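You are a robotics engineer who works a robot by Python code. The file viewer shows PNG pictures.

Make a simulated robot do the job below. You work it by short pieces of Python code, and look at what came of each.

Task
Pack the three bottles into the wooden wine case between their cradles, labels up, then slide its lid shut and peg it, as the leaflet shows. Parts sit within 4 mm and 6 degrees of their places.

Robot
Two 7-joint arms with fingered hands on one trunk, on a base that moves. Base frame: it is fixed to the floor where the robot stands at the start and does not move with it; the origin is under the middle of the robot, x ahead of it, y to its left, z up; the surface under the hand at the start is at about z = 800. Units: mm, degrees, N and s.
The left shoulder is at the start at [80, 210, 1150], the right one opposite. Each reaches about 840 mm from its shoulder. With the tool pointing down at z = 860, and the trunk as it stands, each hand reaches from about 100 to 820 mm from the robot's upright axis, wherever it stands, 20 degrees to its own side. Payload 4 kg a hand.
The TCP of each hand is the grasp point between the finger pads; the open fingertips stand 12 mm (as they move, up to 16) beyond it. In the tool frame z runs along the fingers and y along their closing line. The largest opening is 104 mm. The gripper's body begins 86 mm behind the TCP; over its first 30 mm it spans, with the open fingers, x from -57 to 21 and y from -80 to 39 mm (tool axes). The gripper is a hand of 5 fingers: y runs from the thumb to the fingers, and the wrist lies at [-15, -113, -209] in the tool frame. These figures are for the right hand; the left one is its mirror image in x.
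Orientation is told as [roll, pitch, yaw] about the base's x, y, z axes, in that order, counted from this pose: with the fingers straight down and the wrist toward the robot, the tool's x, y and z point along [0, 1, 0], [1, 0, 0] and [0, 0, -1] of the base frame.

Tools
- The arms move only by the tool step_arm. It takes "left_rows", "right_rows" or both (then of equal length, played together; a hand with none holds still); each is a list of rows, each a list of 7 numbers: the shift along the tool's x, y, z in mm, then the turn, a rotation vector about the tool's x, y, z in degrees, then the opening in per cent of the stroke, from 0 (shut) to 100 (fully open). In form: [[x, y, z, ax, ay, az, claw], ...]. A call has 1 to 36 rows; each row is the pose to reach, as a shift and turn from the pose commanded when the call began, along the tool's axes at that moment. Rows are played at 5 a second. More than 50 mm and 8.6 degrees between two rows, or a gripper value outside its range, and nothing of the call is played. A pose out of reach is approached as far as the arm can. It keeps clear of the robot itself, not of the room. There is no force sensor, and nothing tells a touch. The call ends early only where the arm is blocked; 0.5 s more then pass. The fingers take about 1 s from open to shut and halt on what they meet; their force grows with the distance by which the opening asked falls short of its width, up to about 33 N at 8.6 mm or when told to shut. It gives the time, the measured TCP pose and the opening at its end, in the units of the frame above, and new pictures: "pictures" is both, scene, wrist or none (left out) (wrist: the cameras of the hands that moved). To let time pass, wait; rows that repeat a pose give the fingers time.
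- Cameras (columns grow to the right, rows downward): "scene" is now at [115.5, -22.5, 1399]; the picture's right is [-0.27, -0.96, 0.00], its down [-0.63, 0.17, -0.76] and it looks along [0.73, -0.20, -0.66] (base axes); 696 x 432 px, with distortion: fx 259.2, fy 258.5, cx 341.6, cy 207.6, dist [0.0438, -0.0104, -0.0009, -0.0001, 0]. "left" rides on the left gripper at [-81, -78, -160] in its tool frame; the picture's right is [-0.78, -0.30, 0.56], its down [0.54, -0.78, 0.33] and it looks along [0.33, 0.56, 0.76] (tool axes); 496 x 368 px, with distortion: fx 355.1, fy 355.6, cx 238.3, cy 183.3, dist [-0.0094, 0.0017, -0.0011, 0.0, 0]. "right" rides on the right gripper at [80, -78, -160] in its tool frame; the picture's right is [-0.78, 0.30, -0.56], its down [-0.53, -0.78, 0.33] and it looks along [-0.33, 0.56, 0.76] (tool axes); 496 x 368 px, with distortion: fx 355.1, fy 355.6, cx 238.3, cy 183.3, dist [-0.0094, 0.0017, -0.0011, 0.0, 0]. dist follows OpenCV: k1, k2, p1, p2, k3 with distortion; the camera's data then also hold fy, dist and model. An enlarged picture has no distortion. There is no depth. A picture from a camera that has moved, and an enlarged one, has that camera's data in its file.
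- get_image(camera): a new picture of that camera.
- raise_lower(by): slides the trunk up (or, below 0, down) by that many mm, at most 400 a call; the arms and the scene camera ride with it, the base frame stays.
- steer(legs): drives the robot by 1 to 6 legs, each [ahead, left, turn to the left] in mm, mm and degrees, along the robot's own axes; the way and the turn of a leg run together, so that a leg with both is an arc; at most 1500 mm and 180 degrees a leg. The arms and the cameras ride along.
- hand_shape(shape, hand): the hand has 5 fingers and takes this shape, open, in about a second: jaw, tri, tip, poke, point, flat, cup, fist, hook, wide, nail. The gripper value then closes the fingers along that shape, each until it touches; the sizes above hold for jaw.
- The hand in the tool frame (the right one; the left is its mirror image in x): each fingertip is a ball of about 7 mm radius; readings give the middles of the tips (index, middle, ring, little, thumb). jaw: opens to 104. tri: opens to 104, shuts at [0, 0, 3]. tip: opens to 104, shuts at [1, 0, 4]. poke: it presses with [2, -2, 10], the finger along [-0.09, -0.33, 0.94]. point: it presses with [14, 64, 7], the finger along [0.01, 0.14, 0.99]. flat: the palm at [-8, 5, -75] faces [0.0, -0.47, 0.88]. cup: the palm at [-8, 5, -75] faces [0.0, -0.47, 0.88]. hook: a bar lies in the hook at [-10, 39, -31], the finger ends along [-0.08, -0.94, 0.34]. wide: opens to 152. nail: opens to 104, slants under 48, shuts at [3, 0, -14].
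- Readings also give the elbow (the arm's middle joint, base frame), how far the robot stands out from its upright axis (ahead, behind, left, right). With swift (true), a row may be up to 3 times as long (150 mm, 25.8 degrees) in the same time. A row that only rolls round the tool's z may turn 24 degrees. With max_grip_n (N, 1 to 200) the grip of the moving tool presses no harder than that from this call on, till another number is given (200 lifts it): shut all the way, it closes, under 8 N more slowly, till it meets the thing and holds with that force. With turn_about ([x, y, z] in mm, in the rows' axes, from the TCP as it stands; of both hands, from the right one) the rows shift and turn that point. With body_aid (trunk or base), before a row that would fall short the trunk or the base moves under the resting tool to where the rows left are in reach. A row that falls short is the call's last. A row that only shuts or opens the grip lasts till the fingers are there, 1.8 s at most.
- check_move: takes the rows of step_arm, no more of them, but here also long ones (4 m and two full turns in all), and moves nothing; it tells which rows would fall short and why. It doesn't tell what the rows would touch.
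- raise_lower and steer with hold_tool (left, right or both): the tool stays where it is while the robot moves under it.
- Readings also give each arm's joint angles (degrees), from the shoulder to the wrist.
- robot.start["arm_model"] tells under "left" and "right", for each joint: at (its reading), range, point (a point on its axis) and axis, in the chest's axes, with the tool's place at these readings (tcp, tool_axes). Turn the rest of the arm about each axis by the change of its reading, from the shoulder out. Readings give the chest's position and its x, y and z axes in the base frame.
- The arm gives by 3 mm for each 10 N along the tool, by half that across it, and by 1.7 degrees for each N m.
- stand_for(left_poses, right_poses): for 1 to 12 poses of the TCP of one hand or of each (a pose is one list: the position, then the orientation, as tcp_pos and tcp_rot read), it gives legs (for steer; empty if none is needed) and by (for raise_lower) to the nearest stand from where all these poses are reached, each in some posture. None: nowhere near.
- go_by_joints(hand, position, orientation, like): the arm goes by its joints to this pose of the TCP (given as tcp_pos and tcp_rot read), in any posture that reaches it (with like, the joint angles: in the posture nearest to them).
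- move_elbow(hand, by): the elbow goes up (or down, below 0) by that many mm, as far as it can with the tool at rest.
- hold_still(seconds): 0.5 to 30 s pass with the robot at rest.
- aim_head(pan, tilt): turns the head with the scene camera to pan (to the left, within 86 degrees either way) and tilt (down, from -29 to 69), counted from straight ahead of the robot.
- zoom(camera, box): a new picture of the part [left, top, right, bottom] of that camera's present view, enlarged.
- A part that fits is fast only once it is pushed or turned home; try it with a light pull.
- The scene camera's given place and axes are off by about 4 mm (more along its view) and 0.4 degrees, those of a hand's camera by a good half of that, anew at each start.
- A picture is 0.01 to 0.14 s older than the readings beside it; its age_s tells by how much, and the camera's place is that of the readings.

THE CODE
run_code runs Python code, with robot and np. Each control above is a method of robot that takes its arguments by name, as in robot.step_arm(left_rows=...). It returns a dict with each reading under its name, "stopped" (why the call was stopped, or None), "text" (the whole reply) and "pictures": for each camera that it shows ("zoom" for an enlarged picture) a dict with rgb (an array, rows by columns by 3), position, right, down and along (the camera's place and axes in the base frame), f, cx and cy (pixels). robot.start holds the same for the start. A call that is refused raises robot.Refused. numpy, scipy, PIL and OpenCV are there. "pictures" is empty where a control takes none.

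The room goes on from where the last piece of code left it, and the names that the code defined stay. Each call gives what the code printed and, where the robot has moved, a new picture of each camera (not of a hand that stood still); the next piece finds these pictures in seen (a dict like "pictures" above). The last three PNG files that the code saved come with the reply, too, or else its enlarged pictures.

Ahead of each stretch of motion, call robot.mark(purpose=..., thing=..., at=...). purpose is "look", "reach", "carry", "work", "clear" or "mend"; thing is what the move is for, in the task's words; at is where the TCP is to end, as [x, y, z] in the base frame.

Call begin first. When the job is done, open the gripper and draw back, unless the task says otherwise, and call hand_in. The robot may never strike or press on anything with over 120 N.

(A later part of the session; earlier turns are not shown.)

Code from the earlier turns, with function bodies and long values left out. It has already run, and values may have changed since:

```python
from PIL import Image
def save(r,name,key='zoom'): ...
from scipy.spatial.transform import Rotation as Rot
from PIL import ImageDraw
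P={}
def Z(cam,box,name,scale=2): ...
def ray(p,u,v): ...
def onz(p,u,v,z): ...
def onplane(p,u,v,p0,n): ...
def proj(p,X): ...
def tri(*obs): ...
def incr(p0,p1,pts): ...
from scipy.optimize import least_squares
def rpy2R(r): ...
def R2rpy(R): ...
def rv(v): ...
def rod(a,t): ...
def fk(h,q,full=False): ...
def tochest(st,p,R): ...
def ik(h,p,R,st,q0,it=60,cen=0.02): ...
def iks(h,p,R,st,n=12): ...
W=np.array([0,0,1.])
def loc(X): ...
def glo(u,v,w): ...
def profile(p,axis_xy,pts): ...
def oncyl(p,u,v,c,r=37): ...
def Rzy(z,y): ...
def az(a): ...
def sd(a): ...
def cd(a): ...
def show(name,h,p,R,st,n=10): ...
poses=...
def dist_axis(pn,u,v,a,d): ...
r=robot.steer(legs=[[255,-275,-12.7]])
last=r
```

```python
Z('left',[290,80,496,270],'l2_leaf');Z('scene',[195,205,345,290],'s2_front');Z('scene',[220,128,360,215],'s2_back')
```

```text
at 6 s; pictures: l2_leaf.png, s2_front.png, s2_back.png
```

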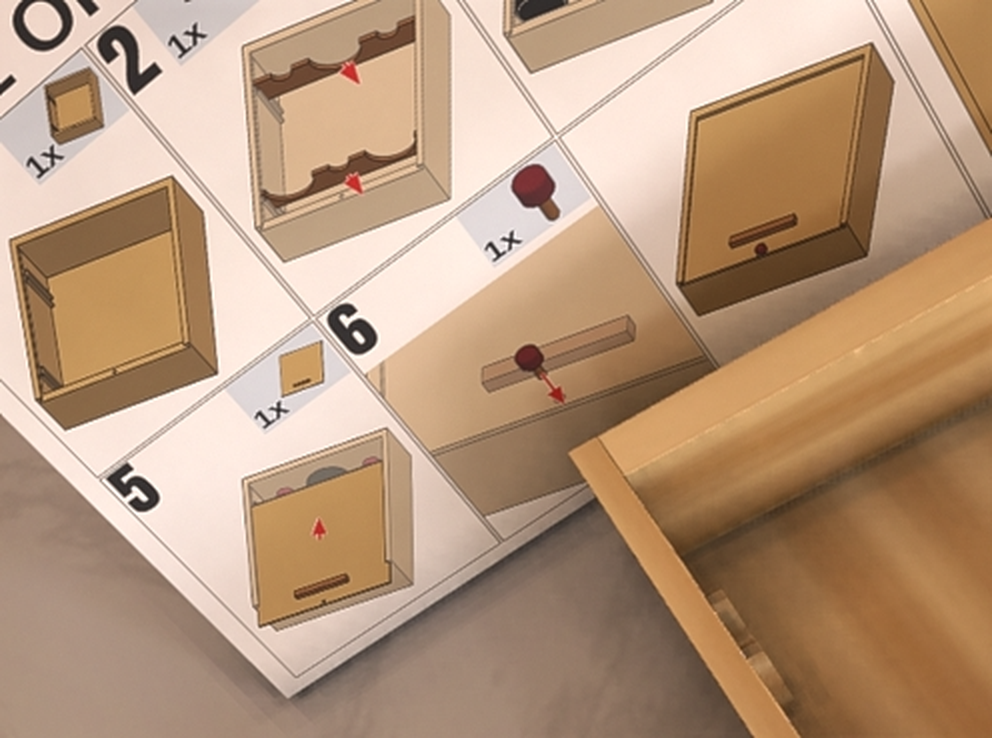

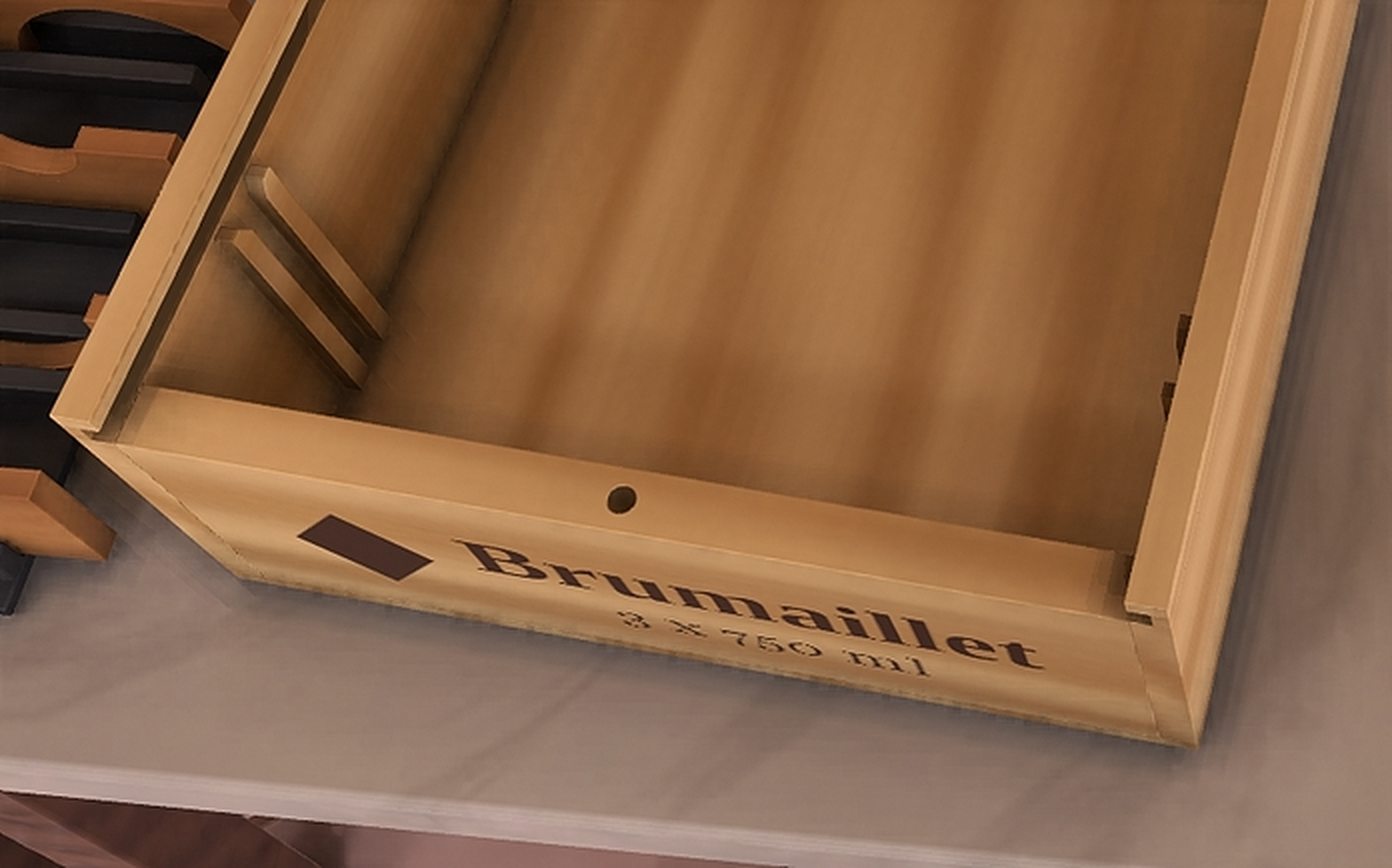

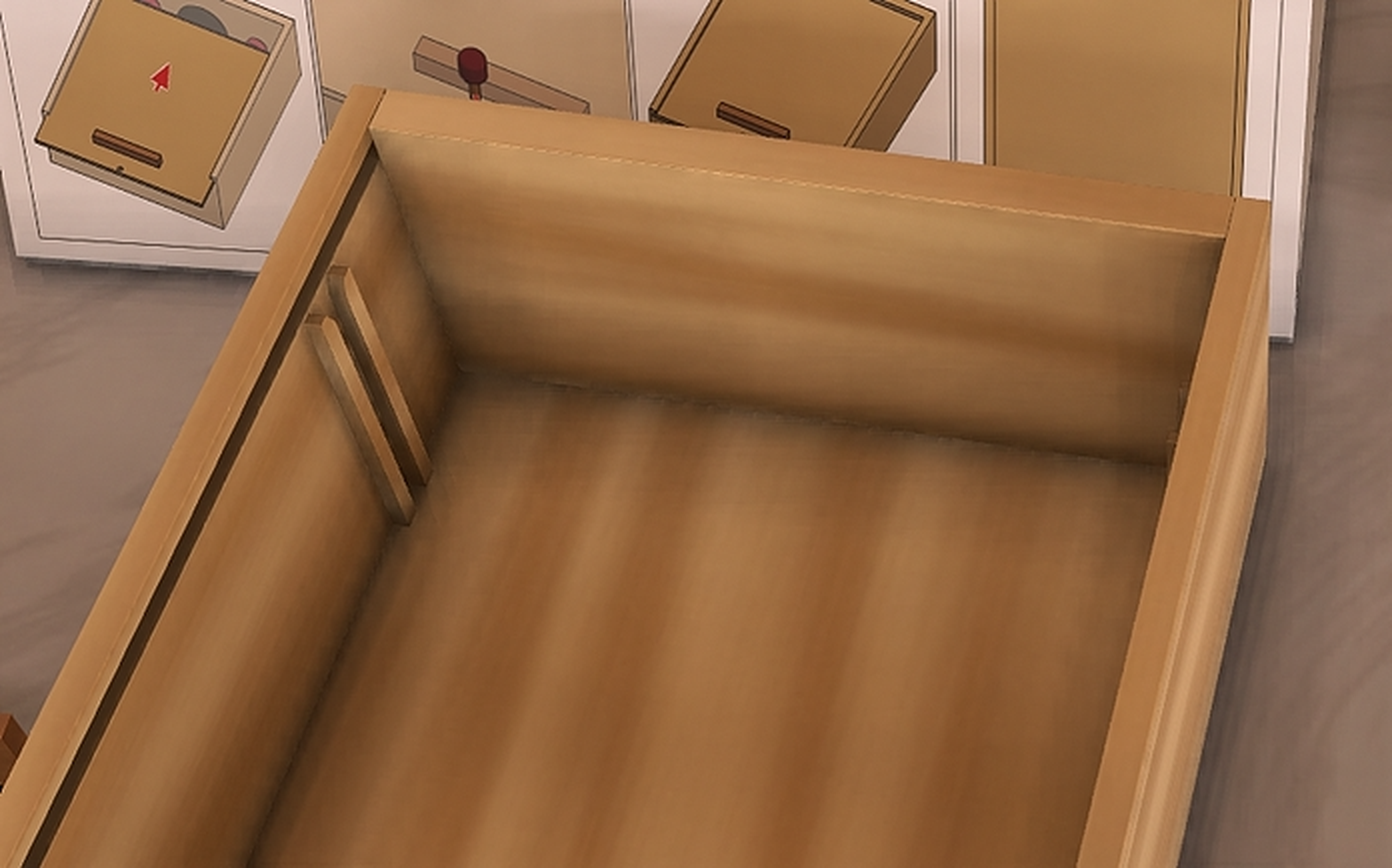

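```python
Z('scene',[95,180,235,275],'s2_rack');Z('scene',[365,35,520,185],'s2_bot');Z('right',[10,0,210,140],'r2_bot')
```

```text
at 6 s; pictures: s2_rack.png, s2_bot.png, r2_bot.png
```

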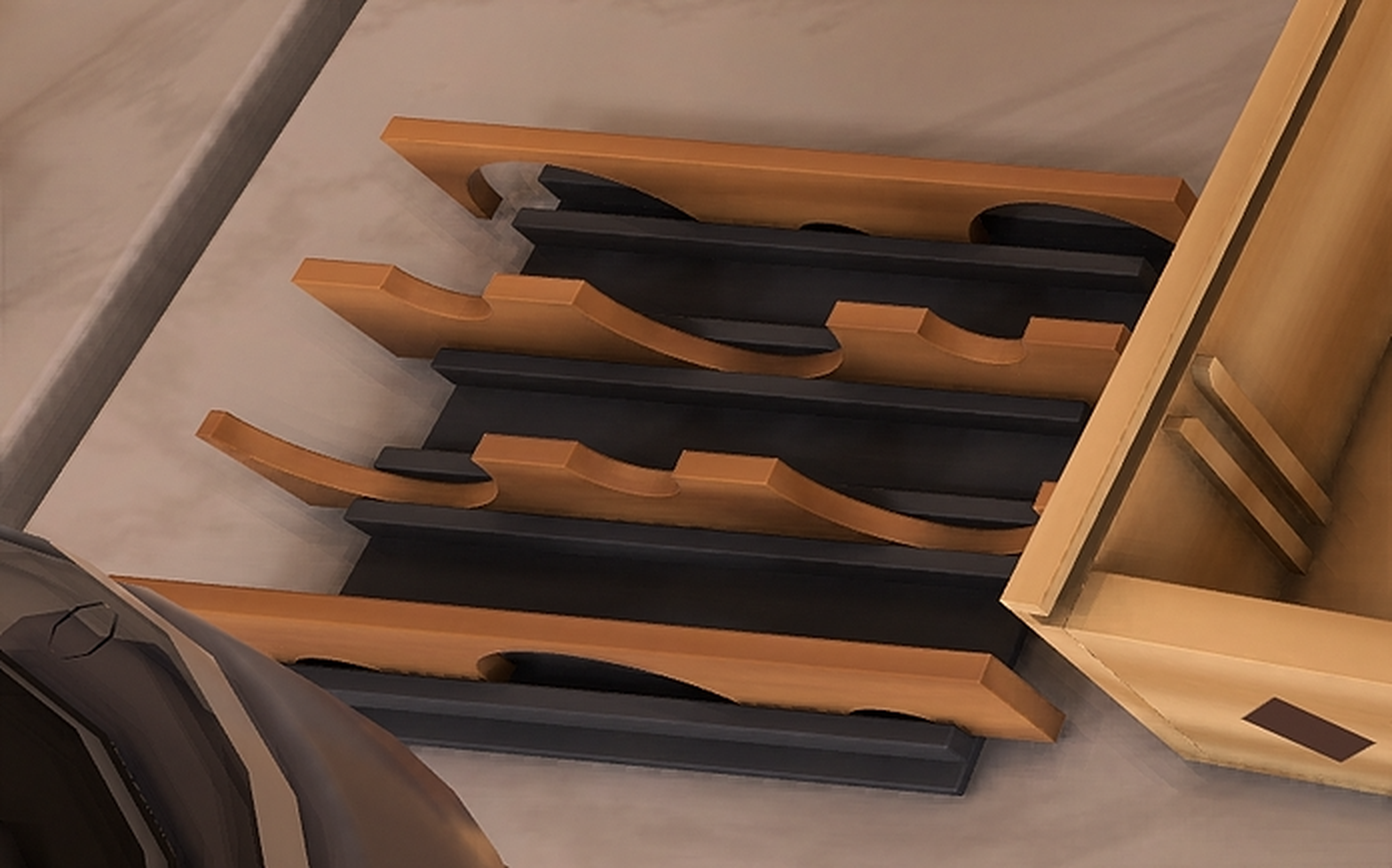

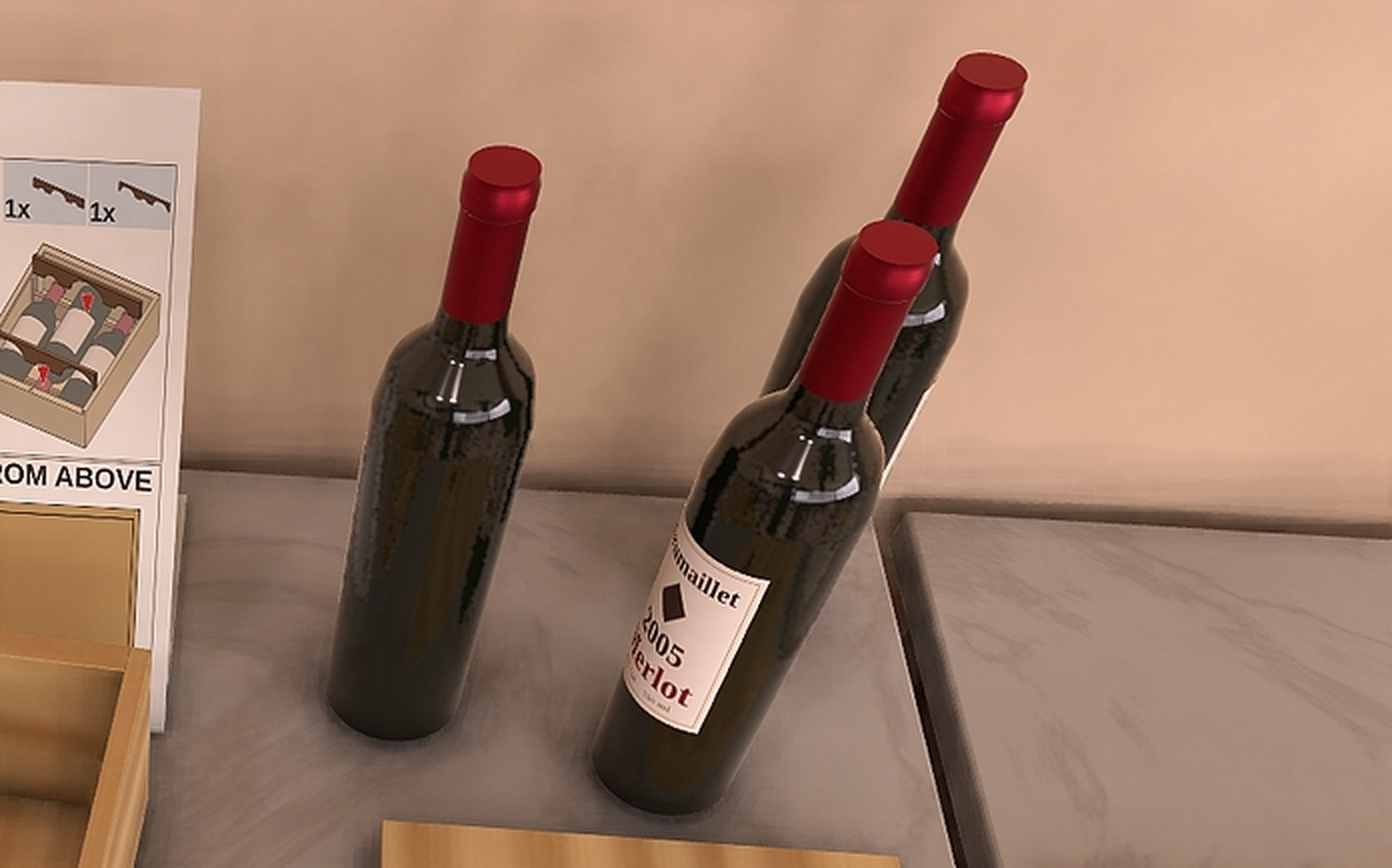

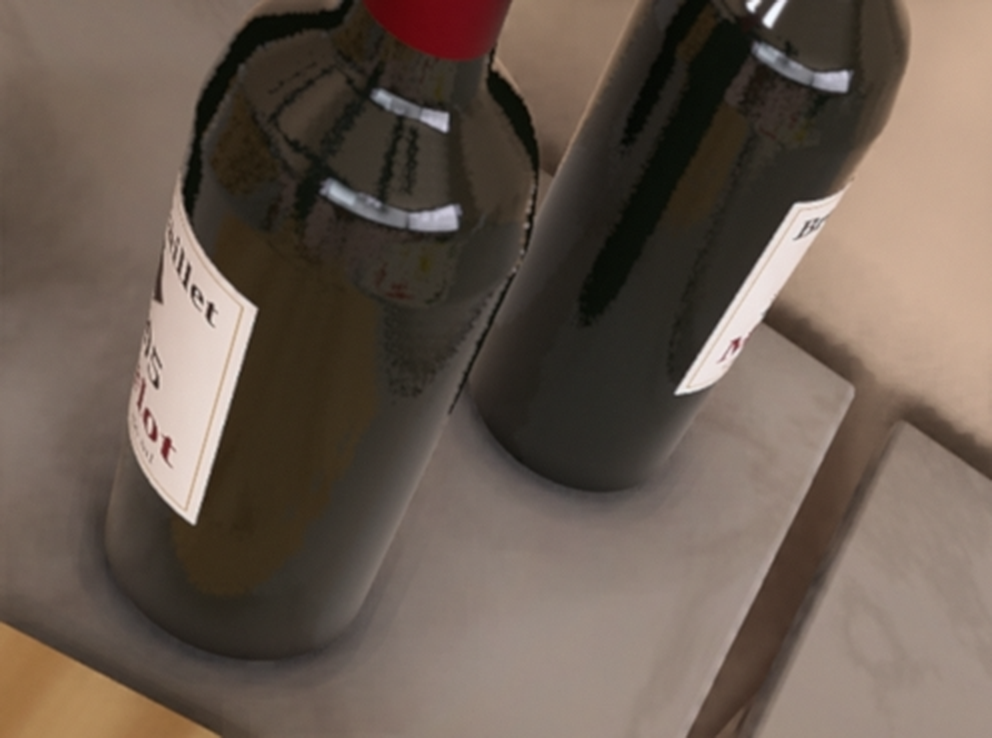

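```python
OBS={
'FLt':[('s_front',83,379),('s1_front',139,158),('s2_front',51,415),('s2_rack',1001,600)],
'FRt':[('s_front',1299,329),('s1_front',1246,478),('s2_front',1168,611),('r_case',301,607)],
'BLt':[('s_back',162,129),('s1_back',282,85),('s2_back',353,85),('l2_leaf',570,453)],
'BRt':[('s_back',1171,98),('s1_back',1214,289),('s2_back',1270,201),('r_case',805,167)],
'FLb':[('s_front',145,685),('s1_front',90,431),('s2_front',243,579)],
'FRb':[('s_front',1243,637),('s1_front',1040,727),('s2_front',1199,748),('r_case',246,697)],
'hole':[('s_front',693,368),('s1_front',657,323),('s2_front',622,499)],
'dia_t':[('s_front',351,479),('s1_front',324,319),('s2_front',331,514)],
'dia_b':[('s_front',366,611),('s1_front',290,435),('s2_front',399,582)],
'BLi':[('s_back',197,161),('s1_back',301,121),('s2_back',370,128),('l2_leaf',624,475)],
'BRi':[('s_back',1140,133),('s1_back',1171,314),('s2_back',1225,237),('r_case',779,165)],
'nL_far':[('s_front',184,173),('s2_front',270,167)],
'nL_near':[('s_front',181,238),('s2_front',232,241)],
'fL_far':[('s_back',205,295),('s2_back',349,266),('s1_back',274,241),('l2_leaf',722,590)],
'fL_near':[('s_back',201,347),('s2_back',324,324),('s1_back',256,287)],
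'fL_foot':[('s_back',238,622),('s2_back',407,526),('s1_back',191,536)],
'Dfl':[('s_rack',306,155),('l_rack',626,280),('s2_rack',394,116)],
'Cfl':[('s_rack',255,288),('l_rack',688,379),('s2_rack',305,258)],
'Bfl':[('s_rack',197,432),('l_rack',754,491),('s2_rack',210,409)],
'Afl':[('s_rack',134,594),('l_rack',832,616)],
'Anr':[('s_rack',1177,507),('s2_rack',979,682)],
'Afr':[('s_rack',1173,484),('s2_rack',990,653)],
'Anrb':[('s_rack',1201,619),('s2_rack',1055,742)],
'Cnlb':[('s_rack',311,417),('l_rack',717,457),('s2_rack',398,357)],
'Bnlb':[('s_rack',258,567),('l_rack',782,565),('s2_rack',308,505)],
'Dfr':[('s_rack',1197,73),('s2_rack',1183,177)],
'Cnl':[('s_rack',248,309),('s2_rack',291,281)],
'Bnl':[('s_rack',191,454),('s2_rack',195,434)],
'Dnl':[('s_rack',301,174),('s2_rack',381,138)],
'Cfr':[('s_rack',1189,197),('s2_front',177,133)],
'Bfr1':[('s_rack',867,364),('s2_rack',777,458)],
'b1':[('s_bot',543,85),('r_bot',588,39),('s2_bot',505,166)],
'b2':[('s_bot',942,101),('r_bot',804,363),('s2_bot',898,243),('s_b3',765,366)],
'b3':[('s_b3',754,143),('r_bot',895,304),('s2_bot',991,71)],
'b2lt':[('s_bot',879,466),('s2_bot',771,580),('r2_bot',258,307)],
'b2lb':[('s_bot',818,675),('s2_bot',698,735),('r2_bot',195,525)],
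'lidBL':[('s_lid',134,144),('r_lid',588,51),('s2_bot',383,821),('s_bot',497,828),('r_case',864,433)],
'lidFL':[('s_lid',463,764),('r_lid',268,559)],
'peg':[('s_lid',248,622),('r_lid',243,364)],
'leafBL':[('l2_leaf',290,698),('s2_back',15,257)],
}
CAMN={'s':0,'l':1,'r':2}
def Rcam(p): 
    M=np.c_[p['right'],p['down'],p['along']];u,s,vt=np.linalg.svd(M);return u@vt
def corr(name,x):
    p=P[name];k=CAMN[name[0]];R=Rcam(p);d=x[6*k:6*k+6]
    R2=R@rv(d[3:]);q=dict(p);q['position']=np.array(p['position'])+R@d[:3];q['right'],q['down'],q['along']=R2.T
    return q
def viewkey(n): return (n[0],)+tuple(np.round(P[n]['position'],1))
def BA(OBS,x0=None,known={},verbose=True):
    names=list(OBS);views=sorted({viewkey(o[0]) for n in names for o in OBS[n]});vi={v:i for i,v in enumerate(views)}
    X0=np.array([known[n][0] if n in known else tri(*OBS[n])[0] for n in names]);nv=len(views)
    sig=np.r_[3,3,5,.3,.3,.3,2,2,3,.2,.2,.2,2,2,3,.2,.2,.2]
    pics=sorted({o[0] for n in names for o in OBS[n]})
    def res(x,raw=False):
        X=x[18+6*nv:].reshape(-1,3);vv=x[18:18+6*nv].reshape(-1,6)
        Q={}
        for n in pics:
            xx=x[:18].copy();k=CAMN[n[0]];xx[6*k:6*k+6]+=vv[vi[viewkey(n)]];Q[n]=corr(n,xx)
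        r=[];lab=[]
        for i,n in enumerate(names):
            for pn,u,v in OBS[n]: r+=list((proj(Q[pn],X[i])-[u,v])/2.0);lab.append((n,pn))
        if raw: return np.array(r).reshape(-1,2)*2,lab
        r+=list(x[:18]/sig)+list((vv/[.4,.4,.4,.06,.06,.06]).ravel())
        for n,(k,s) in known.items(): r+=list((X[names.index(n)]-k)/s)
        ix=names.index
        if 'FLb' in names:
            r+=[(X[ix('FLb'),2]-X[ix('FRb'),2])/.2]+[(X[ix(a),2]-X[ix('FLt'),2])/.2 for a in('FRt','BLt','BRt','BLi','BRi')]
            r+=list((X[ix('FLb'),:2]-X[ix('FLt'),:2])/.2)+list((X[ix('FRb'),:2]-X[ix('FRt'),:2])/.2)+[(X[ix('b1'),2]-X[ix(b),2])/.2 for b in('b2','b3')]
        return np.array(r)
    s=least_squares(res,np.r_[np.zeros(18+6*nv),X0.ravel()],loss='soft_l1',f_scale=1.5,max_nfev=30)
    x=s.x;r,lab=res(x,True)
    if verbose:
        print('rms',np.sqrt((r**2).mean()),[(l,np.round(e)) for l,e in zip(lab,r) if np.abs(e).max()>5])
        print(np.round(x[:18].reshape(3,6),2).tolist())
    return x[:18],dict(zip(names,x[18+6*nv:].reshape(-1,3))),{v:x[18+6*i:24+6*i] for v,i in vi.items()}
import time;t=time.time()
CAL,PT,VV=BA(OBS);print(time.time()-t)
for n in PT: print(n,PT[n])
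```

```text
rms 0.7889821828709528 []
[[2.14, 0.93, -5.9, -0.23, -0.25, 0.26], [-0.86, -1.38, 0.18, 0.03, -0.07, -0.13], [0.25, -0.12, 2.59, 0.22, 0.12, -0.09]]
20.158364295959473
FLt [567.3 -12.3 910.7]
FRt [ 509.2 -272.   910.7]
BLt [899.8 -87.  910.7]
BRt [ 841.7 -346.3  910.7]
FLb [567.3 -12.4 800.8]
FRb [ 509.3 -272.1  800.8]
hole [ 545.9 -143.6  897.7]
dia_t [554.7 -66.  874.3]
dia_b [554.8 -66.  826.1]
BLi [882.6 -93.4 910.6]
BRi [ 828.7 -333.1  910.7]
nL_far [640.1 -43.4 896.1]
nL_near [617.8 -39.2 897.7]
fL_far [841.6 -88.8 897.5]
fL_near [823.2 -84.1 894.9]
fL_foot [819.8 -84.1 808.3]
Dfl [761.4 242.6 850.4]
Cfl [711.4 249.1 850.8]
Bfl [662.5 256.3 850.7]
Afl [612.2 262.8 851.4]
Anr [570.7  20.8 852.5]
Afr [579.7  21.2 850.5]
Anrb [571.5  21.9 806.3]
Cnlb [704.1 249.8 806.1]
Bnlb [654.3 256.8 806.5]
Dfr [728.3   0.6 850.1]
Cnl [703.8 250.  850.8]
Bnl [654.3 256.2 851.7]
Dnl [753.4 243.  850.8]
Cfr [679.2   7.7 849.6]
Bfr1 [639.7  93.3 851.1]
b1 [ 906.9 -485.  1098.9]
b2 [ 849.1 -620.8 1098.9]
b3 [ 964.8 -696.1 1098.9]
b2lt [ 814.5 -611.9  967. ]
b2lb [ 814.8 -612.2  867.9]
lidBL [ 803.7 -463.5  823. ]
lidFL [ 483.9 -418.9  821. ]
peg [ 539.9 -370.9  840.8]
leafBL [939.1  58.4 806.5]
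at 6 s; pictures: none, as the robot has not moved
```

```python
def cam(p): return corr(p,CAL) if isinstance(p,str) else p
def ray(p,u,v):
    p=cam(p);s=p.get('s',1)
    u=(u+0.5)/s-0.5; v=(v+0.5)/s-0.5
    d=np.array(p['along'])+np.array(p['right'])*(u-p['cx'])/p['f']+np.array(p['down'])*(v-p['cy'])/p['f']
    return np.array(p['position'],float),d/np.linalg.norm(d)
def proj(p,X):
    p=cam(p);s=p.get('s',1)
    d=np.array(X,float)-np.array(p['position']); z=d@np.array(p['along'])
    u=p['cx']+p['f']*(d@np.array(p['right']))/z; v=p['cy']+p['f']*(d@np.array(p['down']))/z
    return np.stack([(u+0.5)*s-0.5,(v+0.5)*s-0.5],-1)
FL,FR,BL,BR=[PT[k] for k in('FLt','FRt','BLt','BRt')]
Cc=(FL+FR+BL+BR)/4;Cc[2]=800.5
U=(BL+BR-FL-FR);U[2]=0;U/=np.linalg.norm(U);V=np.cross(W,U);print(Cc,np.degrees(np.arctan2(U[1],U[0])))
for k in ('FLt','FRt','BLt','BRt','BLi','BRi','hole'): print(k,loc(PT[k]))
Z('scene',[210,205,255,250],'s2_nl');Z('scene',[240,148,280,186],'s2_fl')
```

```text
[ 704.5 -179.4  800.5] -12.621448739247409
FLt [-170.4  133.1  110.2]
FRt [-170.3 -133.1  110.2]
BLt [170.4 132.9 110.2]
BRt [ 170.4 -132.9  110.2]
BLi [155.  122.8 110.1]
BRi [ 154.7 -122.8  110.2]
hole [-162.6    0.3   97.2]
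at 6 s; pictures: s2_nl.png, s2_fl.png
```

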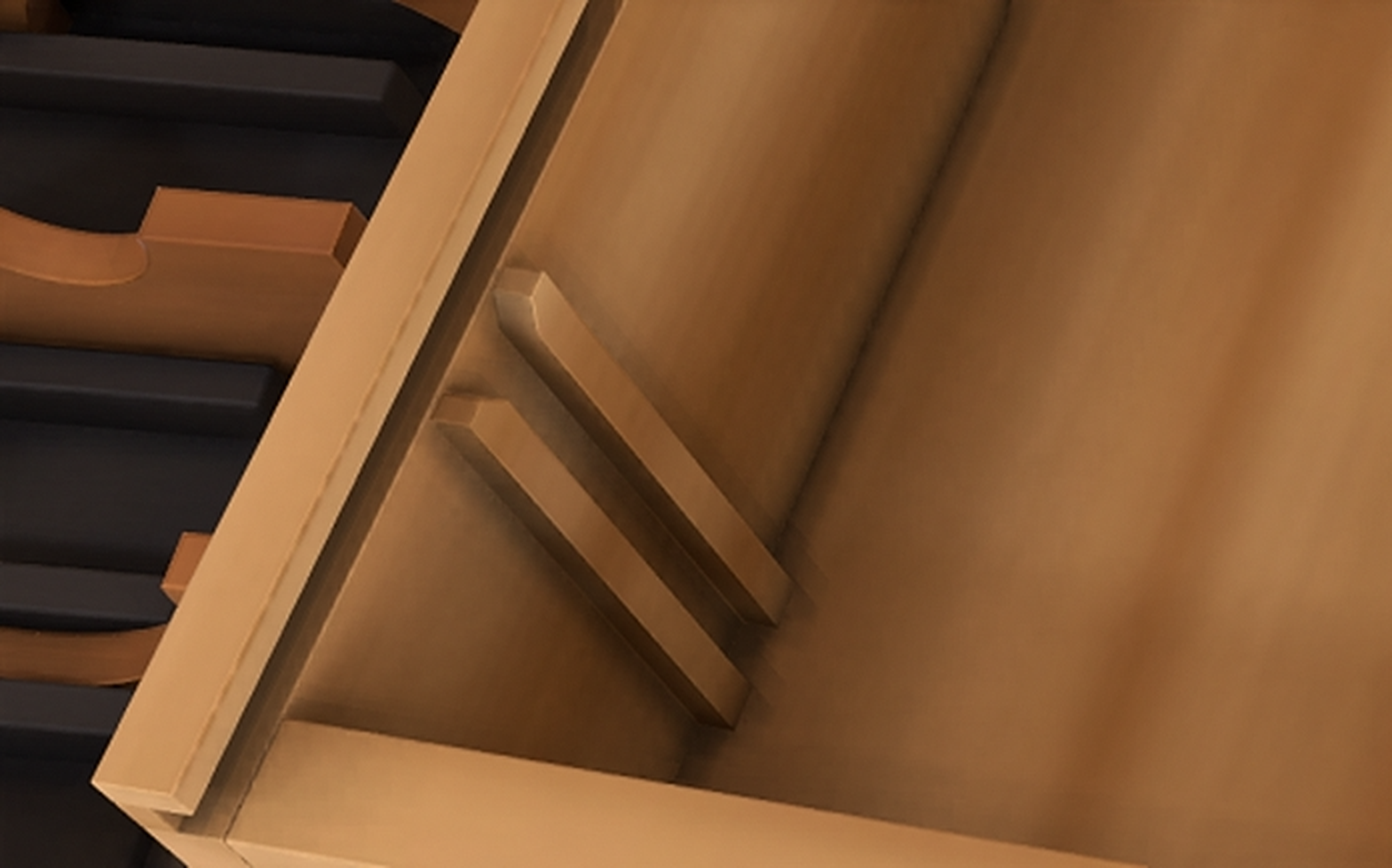

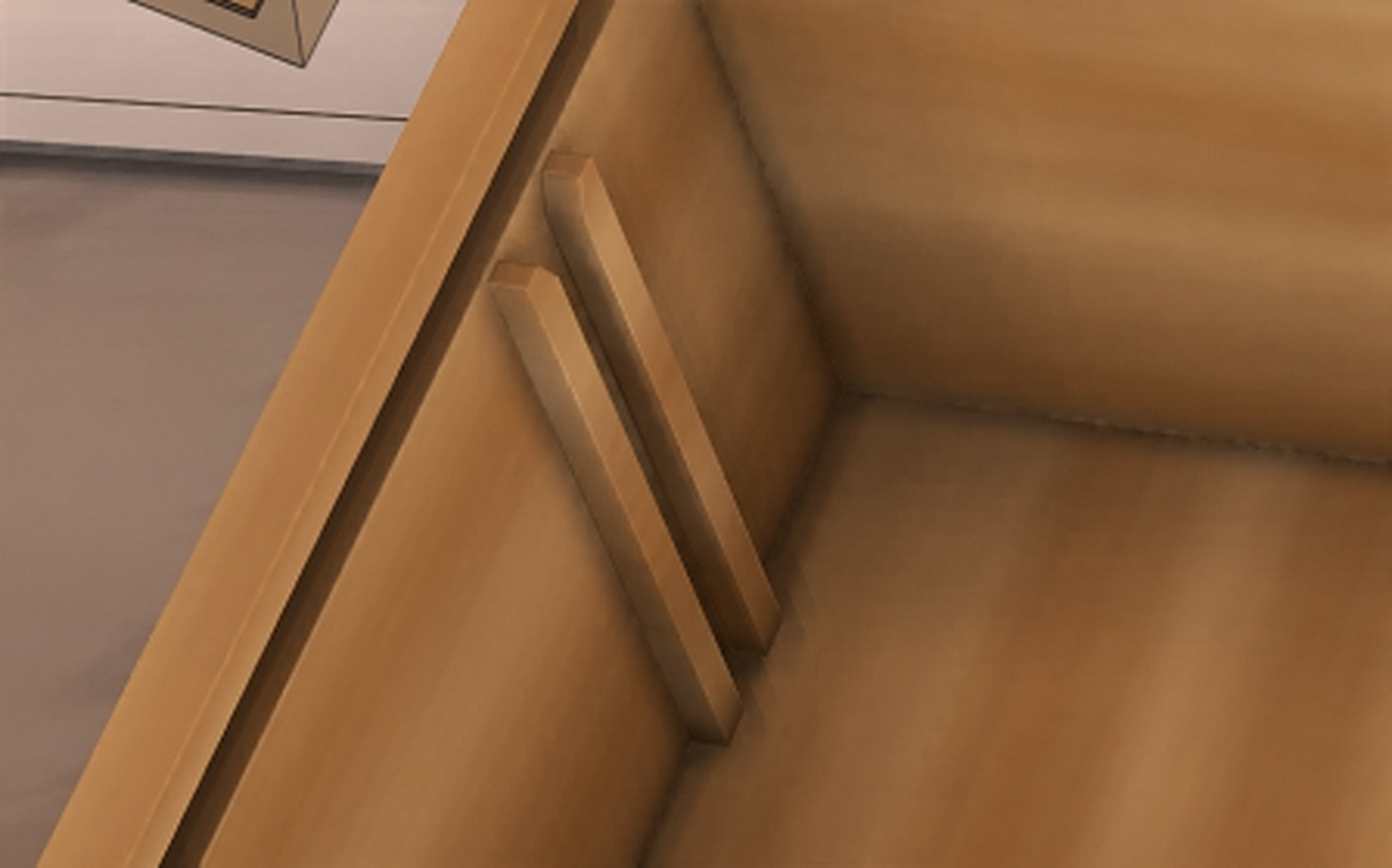

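```python
def onv(p,u,v,vv): return loc(onplane(p,u,v,glo(0,vv,0),V))
print('near',[onv('s2_nl',u,v,117.8) for u,v in [(544,271),(531,293),(537,330),(791,585),(777,627),(481,399),(468,422),(510,404),(751,686),(733,728)]])
print('far',[onv('s2_fl',u,v,117.8) for u,v in [(591,155),(580,176),(583,205),(781,615),(765,656),(538,265),(528,285),(558,278),(741,705),(726,745)]])
print('groove',[onv('s2_nl',u,v,122.8) for u,v in [(180,798),(190,814),(225,839),(287,720)]])
for k in 'Afl Anr Afr Bfl Bnl Bfr1 Cfl Cnl Cfr Dfl Dnl Dfr'.split(): print(k,PT[k])
for nm,pts in dict(A=[('s_rack',134,594),('s_rack',126,619),('s_rack',1173,484),('s_rack',1177,507)],B=[('s_rack',197,432),('s_rack',191,454),('s_rack',1182,332),('s_rack',1185,353)],C=[('s_rack',255,288),('s_rack',248,309),('s_rack',1189,197),('s_rack',1193,215)],D=[('s_rack',306,155),('s_rack',301,174),('s_rack',1197,73),('s_rack',1200,91)]).items():
    q=np.array([onz(*o,850.8) for o in pts]);e=(q[0]+q[1]-q[2]-q[3])/2
    print(nm,q.mean(0),np.linalg.norm(e),np.degrees(np.arctan2(e[1],e[0]))-90)
print(PT['b2lt'],PT['b2lb'])
for n,(p,u,v,b) in dict(b2dia=('s2_bot',674,602,'b2'),b2edge=('s2_bot',771,580,'b2'),b2edge_r=('r2_bot',258,307,'b2'),b2dia0=('s_bot',770,524,'b2'),b3edge=('r2_bot',793,204,'b3'),b3edgeb=('r2_bot',675,394,'b3'),b1edge=('s_bot',407,414,'b1'),b1edgeb=('s_bot',379,615,'b1')).items(): print(n,oncyl(p,u,v,PT[b][:2],36.5))
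```

```text
near [array([-93. , 117.8,  97.1]), array([-96.4, 117.8,  97.6]), array([-99.1, 117.8,  92.9]), array([-93.3, 117.8,   8.8]), array([-99.3, 117.8,   7.8]), array([-111.3,  117.8,   97.5]), array([-114.7,  117.8,   97.9]), array([-108.7,  117.8,   91.3]), array([-108.4,  117.8,    8. ]), array([-114.7,  117.8,    8. ])]
far [array([114.5, 117.8,  97.2]), array([110.8, 117.8,  97.4]), array([109.1, 117.8,  94.1]), array([114.6, 117.8,   8.3]), array([107.8, 117.8,   7.9]), array([ 96.3, 117.8,  97.4]), array([ 93. , 117.8,  97.5]), array([ 98.9, 117.8,  92.2]), array([ 98.7, 117.8,   8.6]), array([ 92.4, 117.8,   8.1])]
groove [array([-170.2,  122.8,  109.7]), array([-170.9,  122.8,  106.6]), array([-170.3,  122.8,   98.1]), array([-154.8,  122.8,   97.2])]
Afl [612.2 262.8 851.4]
Anr [570.7  20.8 852.5]
Afr [579.7  21.2 850.5]
Bfl [662.5 256.3 850.7]
Bnl [654.3 256.2 851.7]
Bfr1 [639.7  93.3 851.1]
Cfl [711.4 249.1 850.8]
Cnl [703.8 250.  850.8]
Cfr [679.2   7.7 849.6]
Dfl [761.4 242.6 850.4]
Dnl [753.4 243.  850.8]
Dfr [728.3   0.6 850.1]
A [592.5 142.4 850.8] 244.69248667605845 -7.898136436774081
B [642.1 135.6 850.8] 244.68843600131393 -7.867589068854173
C [690.9 128.8 850.8] 244.41452819692194 -7.752762472979526
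D [740.4 122.  850.8] 244.6952975081666 -7.93288715624098
[ 814.5 -611.9  967. ] [ 814.8 -612.2  867.9]
b2dia (np.float64(107.5), np.float64(133.5), np.True_)
b2edge (np.float64(165.4), np.float64(168.2), np.True_)
b2edge_r (np.float64(165.7), np.float64(168.3), np.True_)
b2dia0 (np.float64(106.6), np.float64(131.8), np.True_)
b3edge (np.float64(-142.4), np.float64(167.2), np.True_)
b3edgeb (np.float64(-140.9), np.float64(69.7), np.True_)
b1edge (np.float64(84.1), np.float64(166.1), np.True_)
b1edgeb (np.float64(85.3), np.float64(69.5), np.True_)
at 6 s; pictures: none, as the robot has not moved
```

```python
from scipy.spatial.transform import Slerp
def meas(h,r=None):
    r=r or last; return np.array(r[h+'_tcp_pos'],float),rpy2R(r[h+'_tcp_rot'])
CMD={h:meas(h) for h in('left','right')};CLAW={'left':100.,'right':100.}
def ang(Ra,Rb): return np.degrees(np.linalg.norm(Rot.from_matrix(Ra.T@Rb).as_rotvec()))
def lerp(a,b,t):
    return (a[0]+(b[0]-a[0])*t, a[1]@Rot.from_rotvec(Rot.from_matrix(a[1].T@b[1]).as_rotvec()*t).as_matrix(), a[2]+(b[2]-a[2])*t)
def plan(start,wps,v=40,w=7,blend=40,acc=14,n=None):
    # wps: (p,R,claw[,speed in mm/row]) ; rounded corners, eased start and stop
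    K=[start]+[(np.array(x[0],float),x[1],x[2]) for x in wps];sp=[x[3] if len(x)>3 else v for x in wps]
    L=[max(np.linalg.norm(K[i+1][0]-K[i][0]),ang(K[i][1],K[i+1][1])*v/w,1e-3) for i in range(len(wps))]
    D=[];S=[]
    for i in range(len(wps)):
        a=0 if i==0 else min(blend,L[i]*.5,L[i-1]*.5)/L[i]
        b=1 if i==len(wps)-1 else 1-min(blend,L[i]*.5,L[i+1]*.5)/L[i]
        for t in np.linspace(a,b,40): D.append(lerp(K[i],K[i+1],t));S.append(sp[i])
        if i<len(wps)-1:
            A=D[-1];B=lerp(K[i+1],K[i+2],min(blend,L[i]*.5,L[i+1]*.5)/L[i+1])
            for t in np.linspace(0,1,20)[1:-1]: D.append(lerp(lerp(A,K[i+1],t),lerp(K[i+1],B,t),t));S.append(sp[i]*(1-t)+sp[i+1]*t)
    return timeit(D,S,v,w,acc,n)
def timeit(D,S,v,w,acc,n=None):
    ds=np.array([max(np.linalg.norm(D[i+1][0]-D[i][0]),ang(D[i][1],D[i+1][1])*v/w,1e-6) for i in range(len(D)-1)])
    V_=np.array(S,float);V_[0]=V_[-1]=min(3,V_[-1])
    for i in range(1,len(V_)): V_[i]=min(V_[i],np.sqrt(V_[i-1]**2+2*acc*ds[i-1]))
    for i in range(len(V_)-2,-1,-1): V_[i]=min(V_[i],np.sqrt(V_[i+1]**2+2*acc*ds[i]))
    T=np.r_[0,np.cumsum(2*ds/(V_[1:]+V_[:-1]))];N=max(int(np.ceil(T[-1])),n or 1);out=[]
    for t in np.linspace(0,T[-1],N+1)[1:]:
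        i=min(np.searchsorted(T,t,side='right')-1,len(D)-2);out.append(lerp(D[i],D[i+1],min(1,(t-T[i])/(T[i+1]-T[i]))))
    return out
def torows(o,seq):
    return [[*map(float,o[1].T@(p-o[0])),*map(float,np.degrees(Rot.from_matrix(o[1].T@R).as_rotvec())),float(np.clip(c,0,100))] for p,R,c in seq]
def state(r):
    for h in('left','right'):
        p,R=meas(h,r);print(h,'p',p,'loc',loc(p),'rpy',r[h+'_tcp_rot'],'w',r[h+'_width'],'| err',p-CMD[h][0],np.round(np.degrees(Rot.from_matrix(R@CMD[h][1].T).as_rotvec()),2).tolist(),'\n   q',r[h+'_joint angles'],'elb',r[h+'_elbow'])
    print('t',r['time'],'stopped',r['stopped'],'chest',r['chest position'])
def here(h): return (CMD[h][0],CMD[h][1],CLAW[h])
def play(left=None,right=None,check=False,quiet=False,**kw):
    global last
    seqs={h:list(s) for h,s in(('left',left),('right',right)) if s}
    N=max(len(s) for s in seqs.values())
    for s in seqs.values(): s+= [s[-1]]*(N-len(s))
    if check:
        idx=np.unique(np.linspace(0,N-1,min(N,36)).round().astype(int))
        r=robot.check_move(**{h+'_rows':torows(CMD[h],[s[i] for i in idx]) for h,s in seqs.items()});print(N,'rows;',r['text']);return r
    k=int(np.ceil(N/36));m=int(np.ceil(N/k))
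    for a in range(0,N,m):
        r=robot.step_arm(**{h+'_rows':torows(CMD[h],s[a:a+m]) for h,s in seqs.items()},**kw);last=r
        for h,s in seqs.items(): e=s[a:a+m][-1];CMD[h]=(e[0],e[1]);CLAW[h]=e[2]
        extra=[l for l in r['text'].split('\n') if not l.startswith(('time','left_','right_','trunk travel','robot x','stands out','chest','head pan'))]
        if extra: print('!!',extra)
        if r['stopped']: print('STOPPED',r['stopped']);break
    if not quiet: state(r)
    return r
def go(h,wps,check=False,kw={},**k): return play(**{h:plan(here(h),wps,**k)},check=check,**kw)
def grip(h,c,n=1,**kw): return play(**{h:[(CMD[h][0],CMD[h][1],c)]*n},**kw)
Ur=az(-7.85);Vr=np.cross(W,Ur);Rrack=Rzy(-W,Ur);Rcase=Rzy(-W,U)
CR=dict(A=np.array([592.5,142.4,850.8]),B=np.array([642.1,135.5,850.8]),C=np.array([691.0,128.6,850.8]),D=np.array([740.4,122.0,850.8]))
gC=CR['C']+50*Vr-12*W
wps=[(gC+130*W,Rrack,40),(gC+45*W,Rrack,27)]
go('left',wps,check=True,blend=80)
robot.mark(purpose='reach',thing='far lower cradle',at=gC.tolist())
r=go('left',wps,blend=80);print(r['left_fingertips'])
```

```text
13 rows; every row is in reach
left fingertips at the last pose, as now bent (base frame): [[754.0, 165.0, 882.0], [757.0, 182.0, 881.0], [761.0, 198.0, 885.0], [760.0, 214.0, 904.0], [639.0, 187.0, 882.0]]
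!! ["left joints allow a turn about the tool's z of: [140.0, -120.0]"]
left p [697.  178.2 883.9] loc [-85.5 347.3  83.4] rpy [0.1, 0.0, -8.2] w 28.8 | err [-0.8  0.1  0.1] [0.1, -0.01, -0.35] 
   q [92.3, 36.5, -38.4, 86.2, 49.3, -86.6, -40.6] elb [371.3, 54.7, 953.4]
right p [ 581.  -742.9 1180.4] loc [   2.6 -576.8  379.9] rpy [0.0, 0.1, -12.3] w 103.7 | err [0.  0.1 0.1] [0.0, 0.0, 0.0] 
   q [62.6, 79.2, -31.3, 101.9, 67.9, -115.3, 17.8] elb [326.4, -804.9, 1131.1]
t 9.2 stopped None chest [231.6, -298.3, 1203.9]
[[-6.2, 21.2, 3.7], [10.6, 21.0, 3.3], [27.3, 21.4, -0.1], [43.3, 24.0, -12.4], [0.5, -22.3, 3.1]]
at 9 s; pictures: scene, left
```

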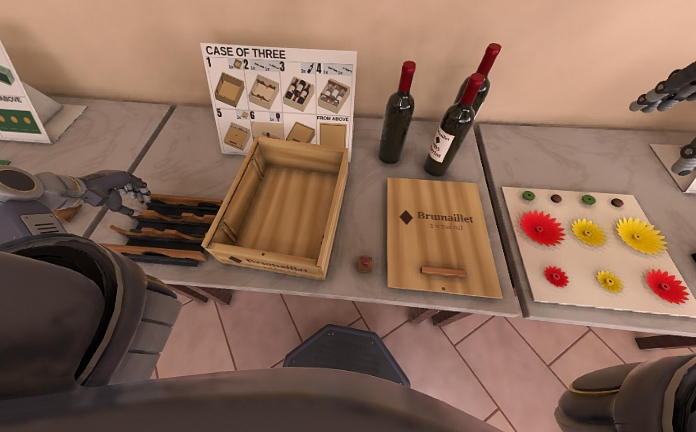

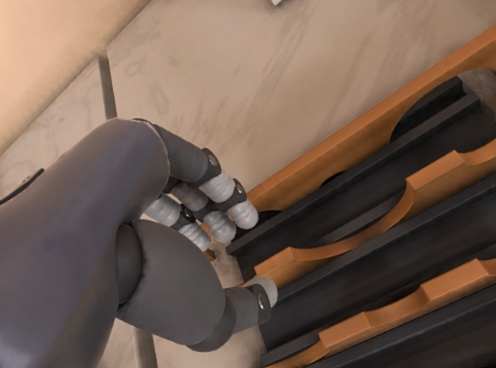

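```python
def overlay(name,lines=[],pts=[],out=None):
    p=P[name];im=Image.fromarray(p['rgb']);s=p['s'];im=im.resize((im.width*s,im.height*s),Image.LANCZOS);d=ImageDraw.Draw(im)
    for L in lines: d.line([tuple(x) for x in proj(name,np.array(L))],fill=(0,255,0),width=1)
    for X in pts:
        u,v=proj(name,X);d.ellipse([u-3,v-3,u+3,v+3],outline=(0,255,255))
    im.save(out or name+'.png')
def tips(h,r=None):
    r=r or last;p,R=meas(h,r);return [p+R@f for f in r[h+'_fingertips']]
def cradle_top(c,u,v): return [c+a*4*u+b*122.2*v for a,b in[(1,1),(1,-1),(-1,-1),(-1,1),(1,1)]]
Z('left',[170,120,496,368],'l3');overlay('l3',[cradle_top(CR[k],Ur,Vr) for k in 'ABCD'],tips('left'))
Z('scene',[60,160,230,270],'s3');overlay('s3',[cradle_top(CR[k],Ur,Vr) for k in 'ABCD'],tips('left'))
```

```text
at 9 s; pictures: l3.png, s3.png
```

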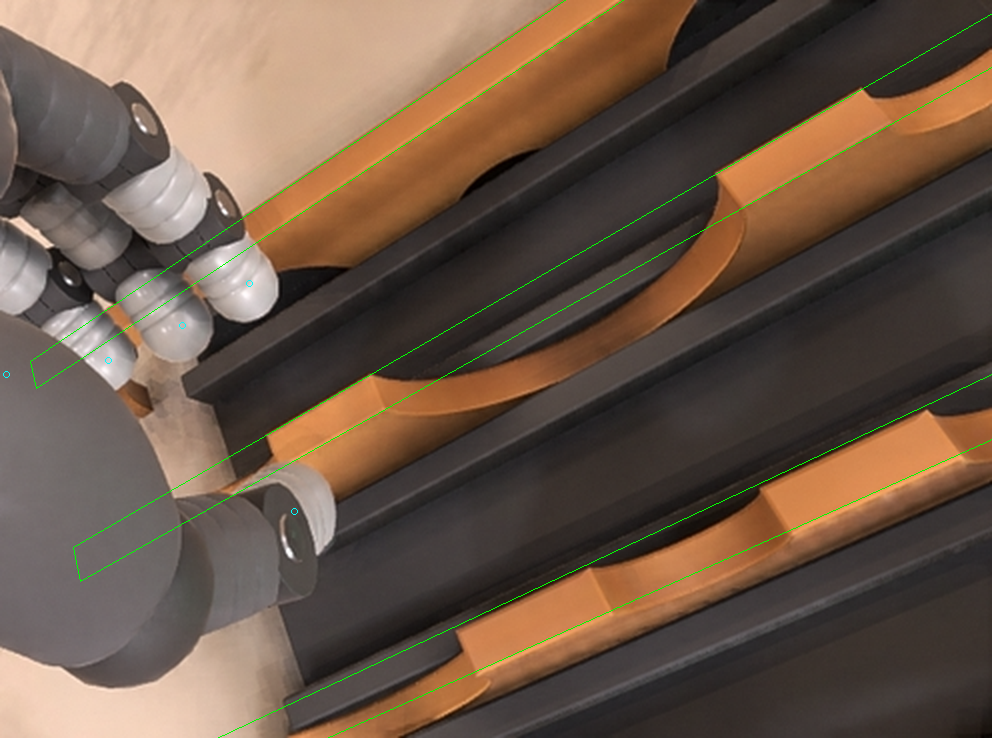

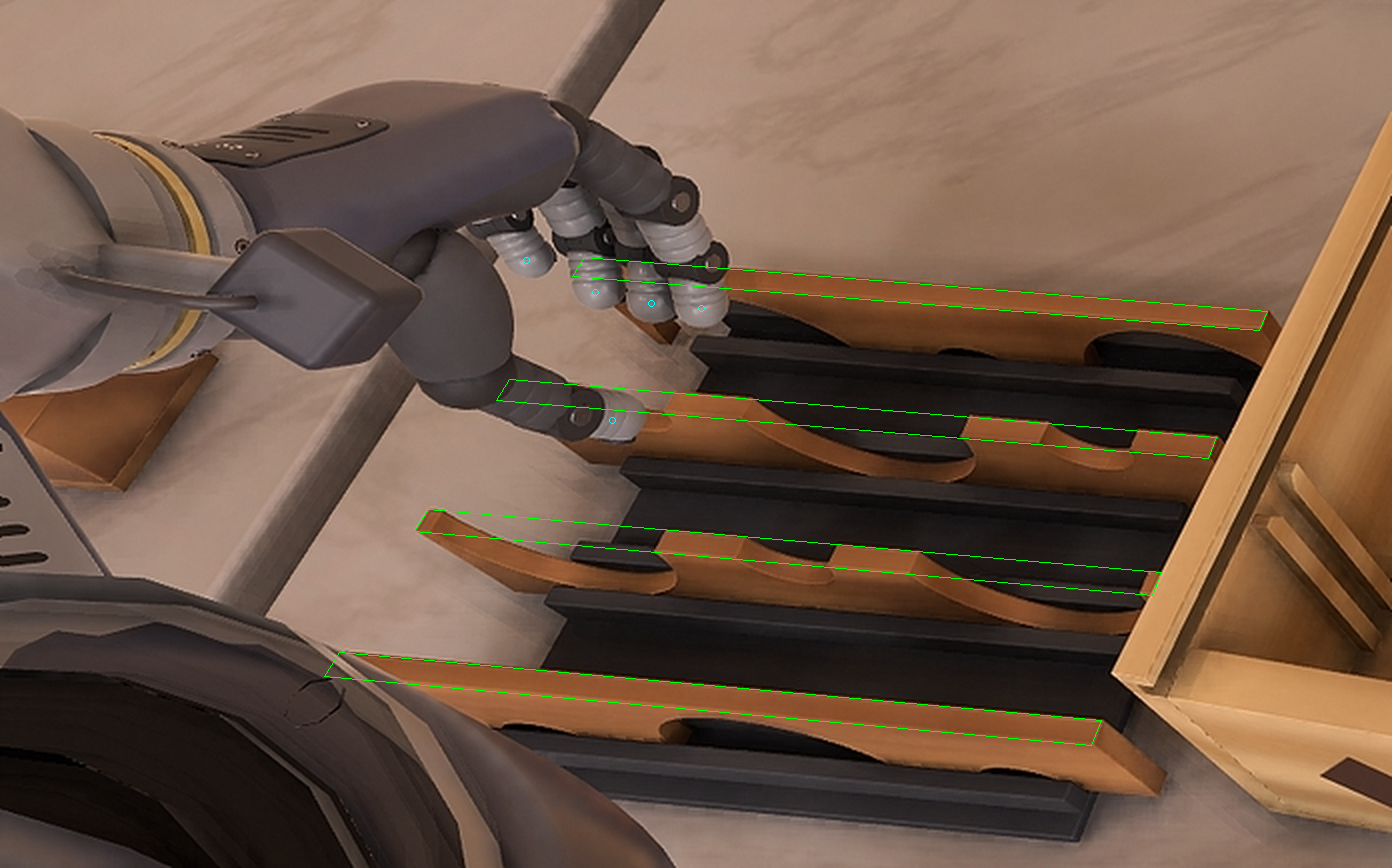

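```python
def sync(h): CMD[h]=meas(h)
sync('left')
seq=plan(here('left'),[(gC,Rrack,27)],v=25)
play(left=seq,quiet=True)
r=grip('left',0,max_grip_n=18);print(r['left_fingertips'])
Z('left',[170,120,496,368],'l3');overlay('l3',[cradle_top(CR[k],Ur,Vr) for k in 'ABCD'],tips('left'))
```

```text
!! ["left joints allow a turn about the tool's z of: [140.0, -230.0]"]
!! ["left joints allow a turn about the tool's z of: [140.0, -230.0]"]
left p [699.3 177.9 841.7] loc [-83.2 347.6  41.2] rpy [0.3, -0.1, -7.9] w 2.8 | err [ 1.5 -0.2  2.9] [0.28, -0.14, -0.05] 
   q [92.5, 32.1, -39.0, 82.9, 47.0, -81.2, -45.1] elb [364.9, 39.8, 940.2]
right p [ 581.1 -743.1 1180.3] loc [   2.7 -577.   379.8] rpy [0.0, 0.1, -12.3] w 103.7 | err [ 0.1 -0.1  0. ] [0.0, 0.0, 0.0] 
   q [62.7, 79.2, -31.3, 101.9, 68.0, -115.3, 17.8] elb [326.4, -804.9, 1131.1]
t 12.2 stopped None chest [232.0, -298.5, 1203.9]
[[-5.1, 6.4, 3.9], [11.0, 6.1, 4.8], [28.3, 4.7, 1.0], [41.9, 1.8, -12.3], [0.8, -10.6, 2.3]]
at 12 s; pictures: scene, left, l3.png
```

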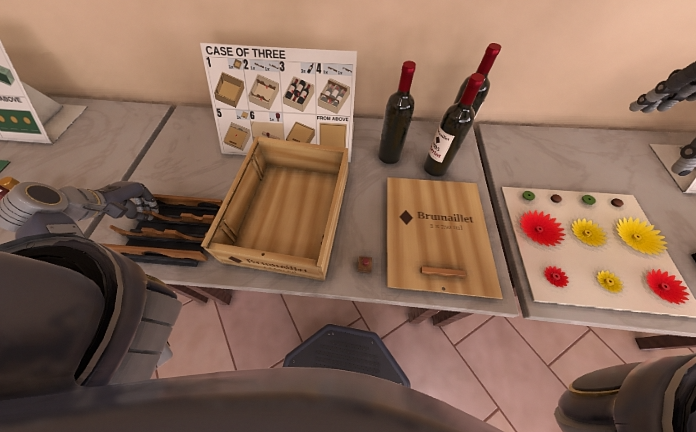

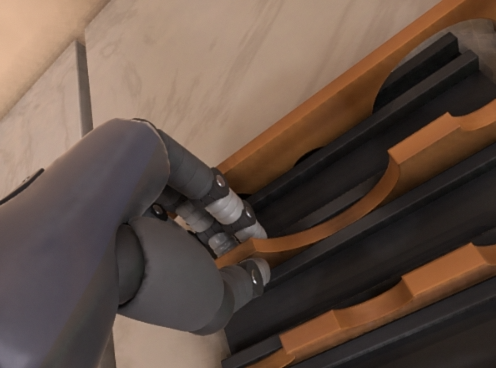

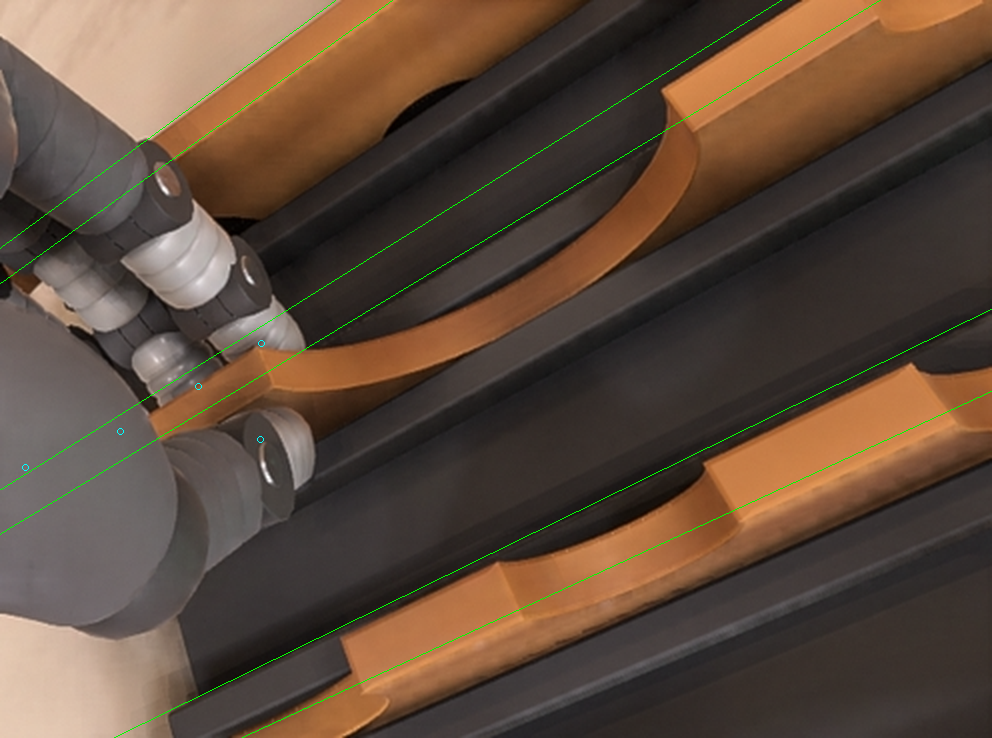

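```python
tgt=glo(105.5,50,156)
wps=[(gC+28*W,Rrack,0,18),(gC+135*W,Rrack,0),(tgt+18*W-60*U+60*V,Rcase,0),(tgt,Rcase,0,25)]
go('left',wps,check=True)
robot.mark(purpose='carry',thing='far lower cradle',at=glo(105.5,50,43).tolist())
r=go('left',wps);print(r['left_fingertips'])
Z('left',[170,60,496,330],'l4');Z('scene',[225,120,365,215],'s4')
```

```text
16 rows; every row is in reach
left fingertips at the last pose, as now bent (base frame): [[825.0, -158.0, 953.0], [829.0, -143.0, 953.0], [830.0, -126.0, 956.0], [831.0, -112.0, 969.0], [809.0, -150.0, 955.0]]
!! ["left joints allow a turn about the tool's z of: [170.0, -60.0]"]
left p [ 820.9 -151.   956.3] loc [107.4  53.2 155.8] rpy [-0.1, -0.1, -12.3] w 1.1 | err [ 2.5  2.7 -0.2] [-0.12, -0.08, 0.32] 
   q [48.3, 45.7, -50.3, 98.9, 30.8, -88.2, 15.1] elb [507.8, 27.4, 982.7]
right p [ 580.9 -743.5 1180.2] loc [   2.6 -577.5  379.7] rpy [0.1, 0.1, -12.3] w 103.7 | err [-0.1 -0.5 -0.1] [0.1, -0.02, -0.0] 
   q [62.7, 79.3, -31.2, 102.0, 68.1, -115.4, 17.8] elb [326.5, -805.3, 1129.8]
t 16.4 stopped None chest [231.8, -300.3, 1205.1]
[[-4.8, 6.2, 3.9], [11.4, 5.3, 3.4], [27.6, 0.8, -0.1], [42.5, 2.4, -13.4], [0.8, -10.6, 2.3]]
at 16 s; pictures: scene, left, l4.png, s4.png
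```

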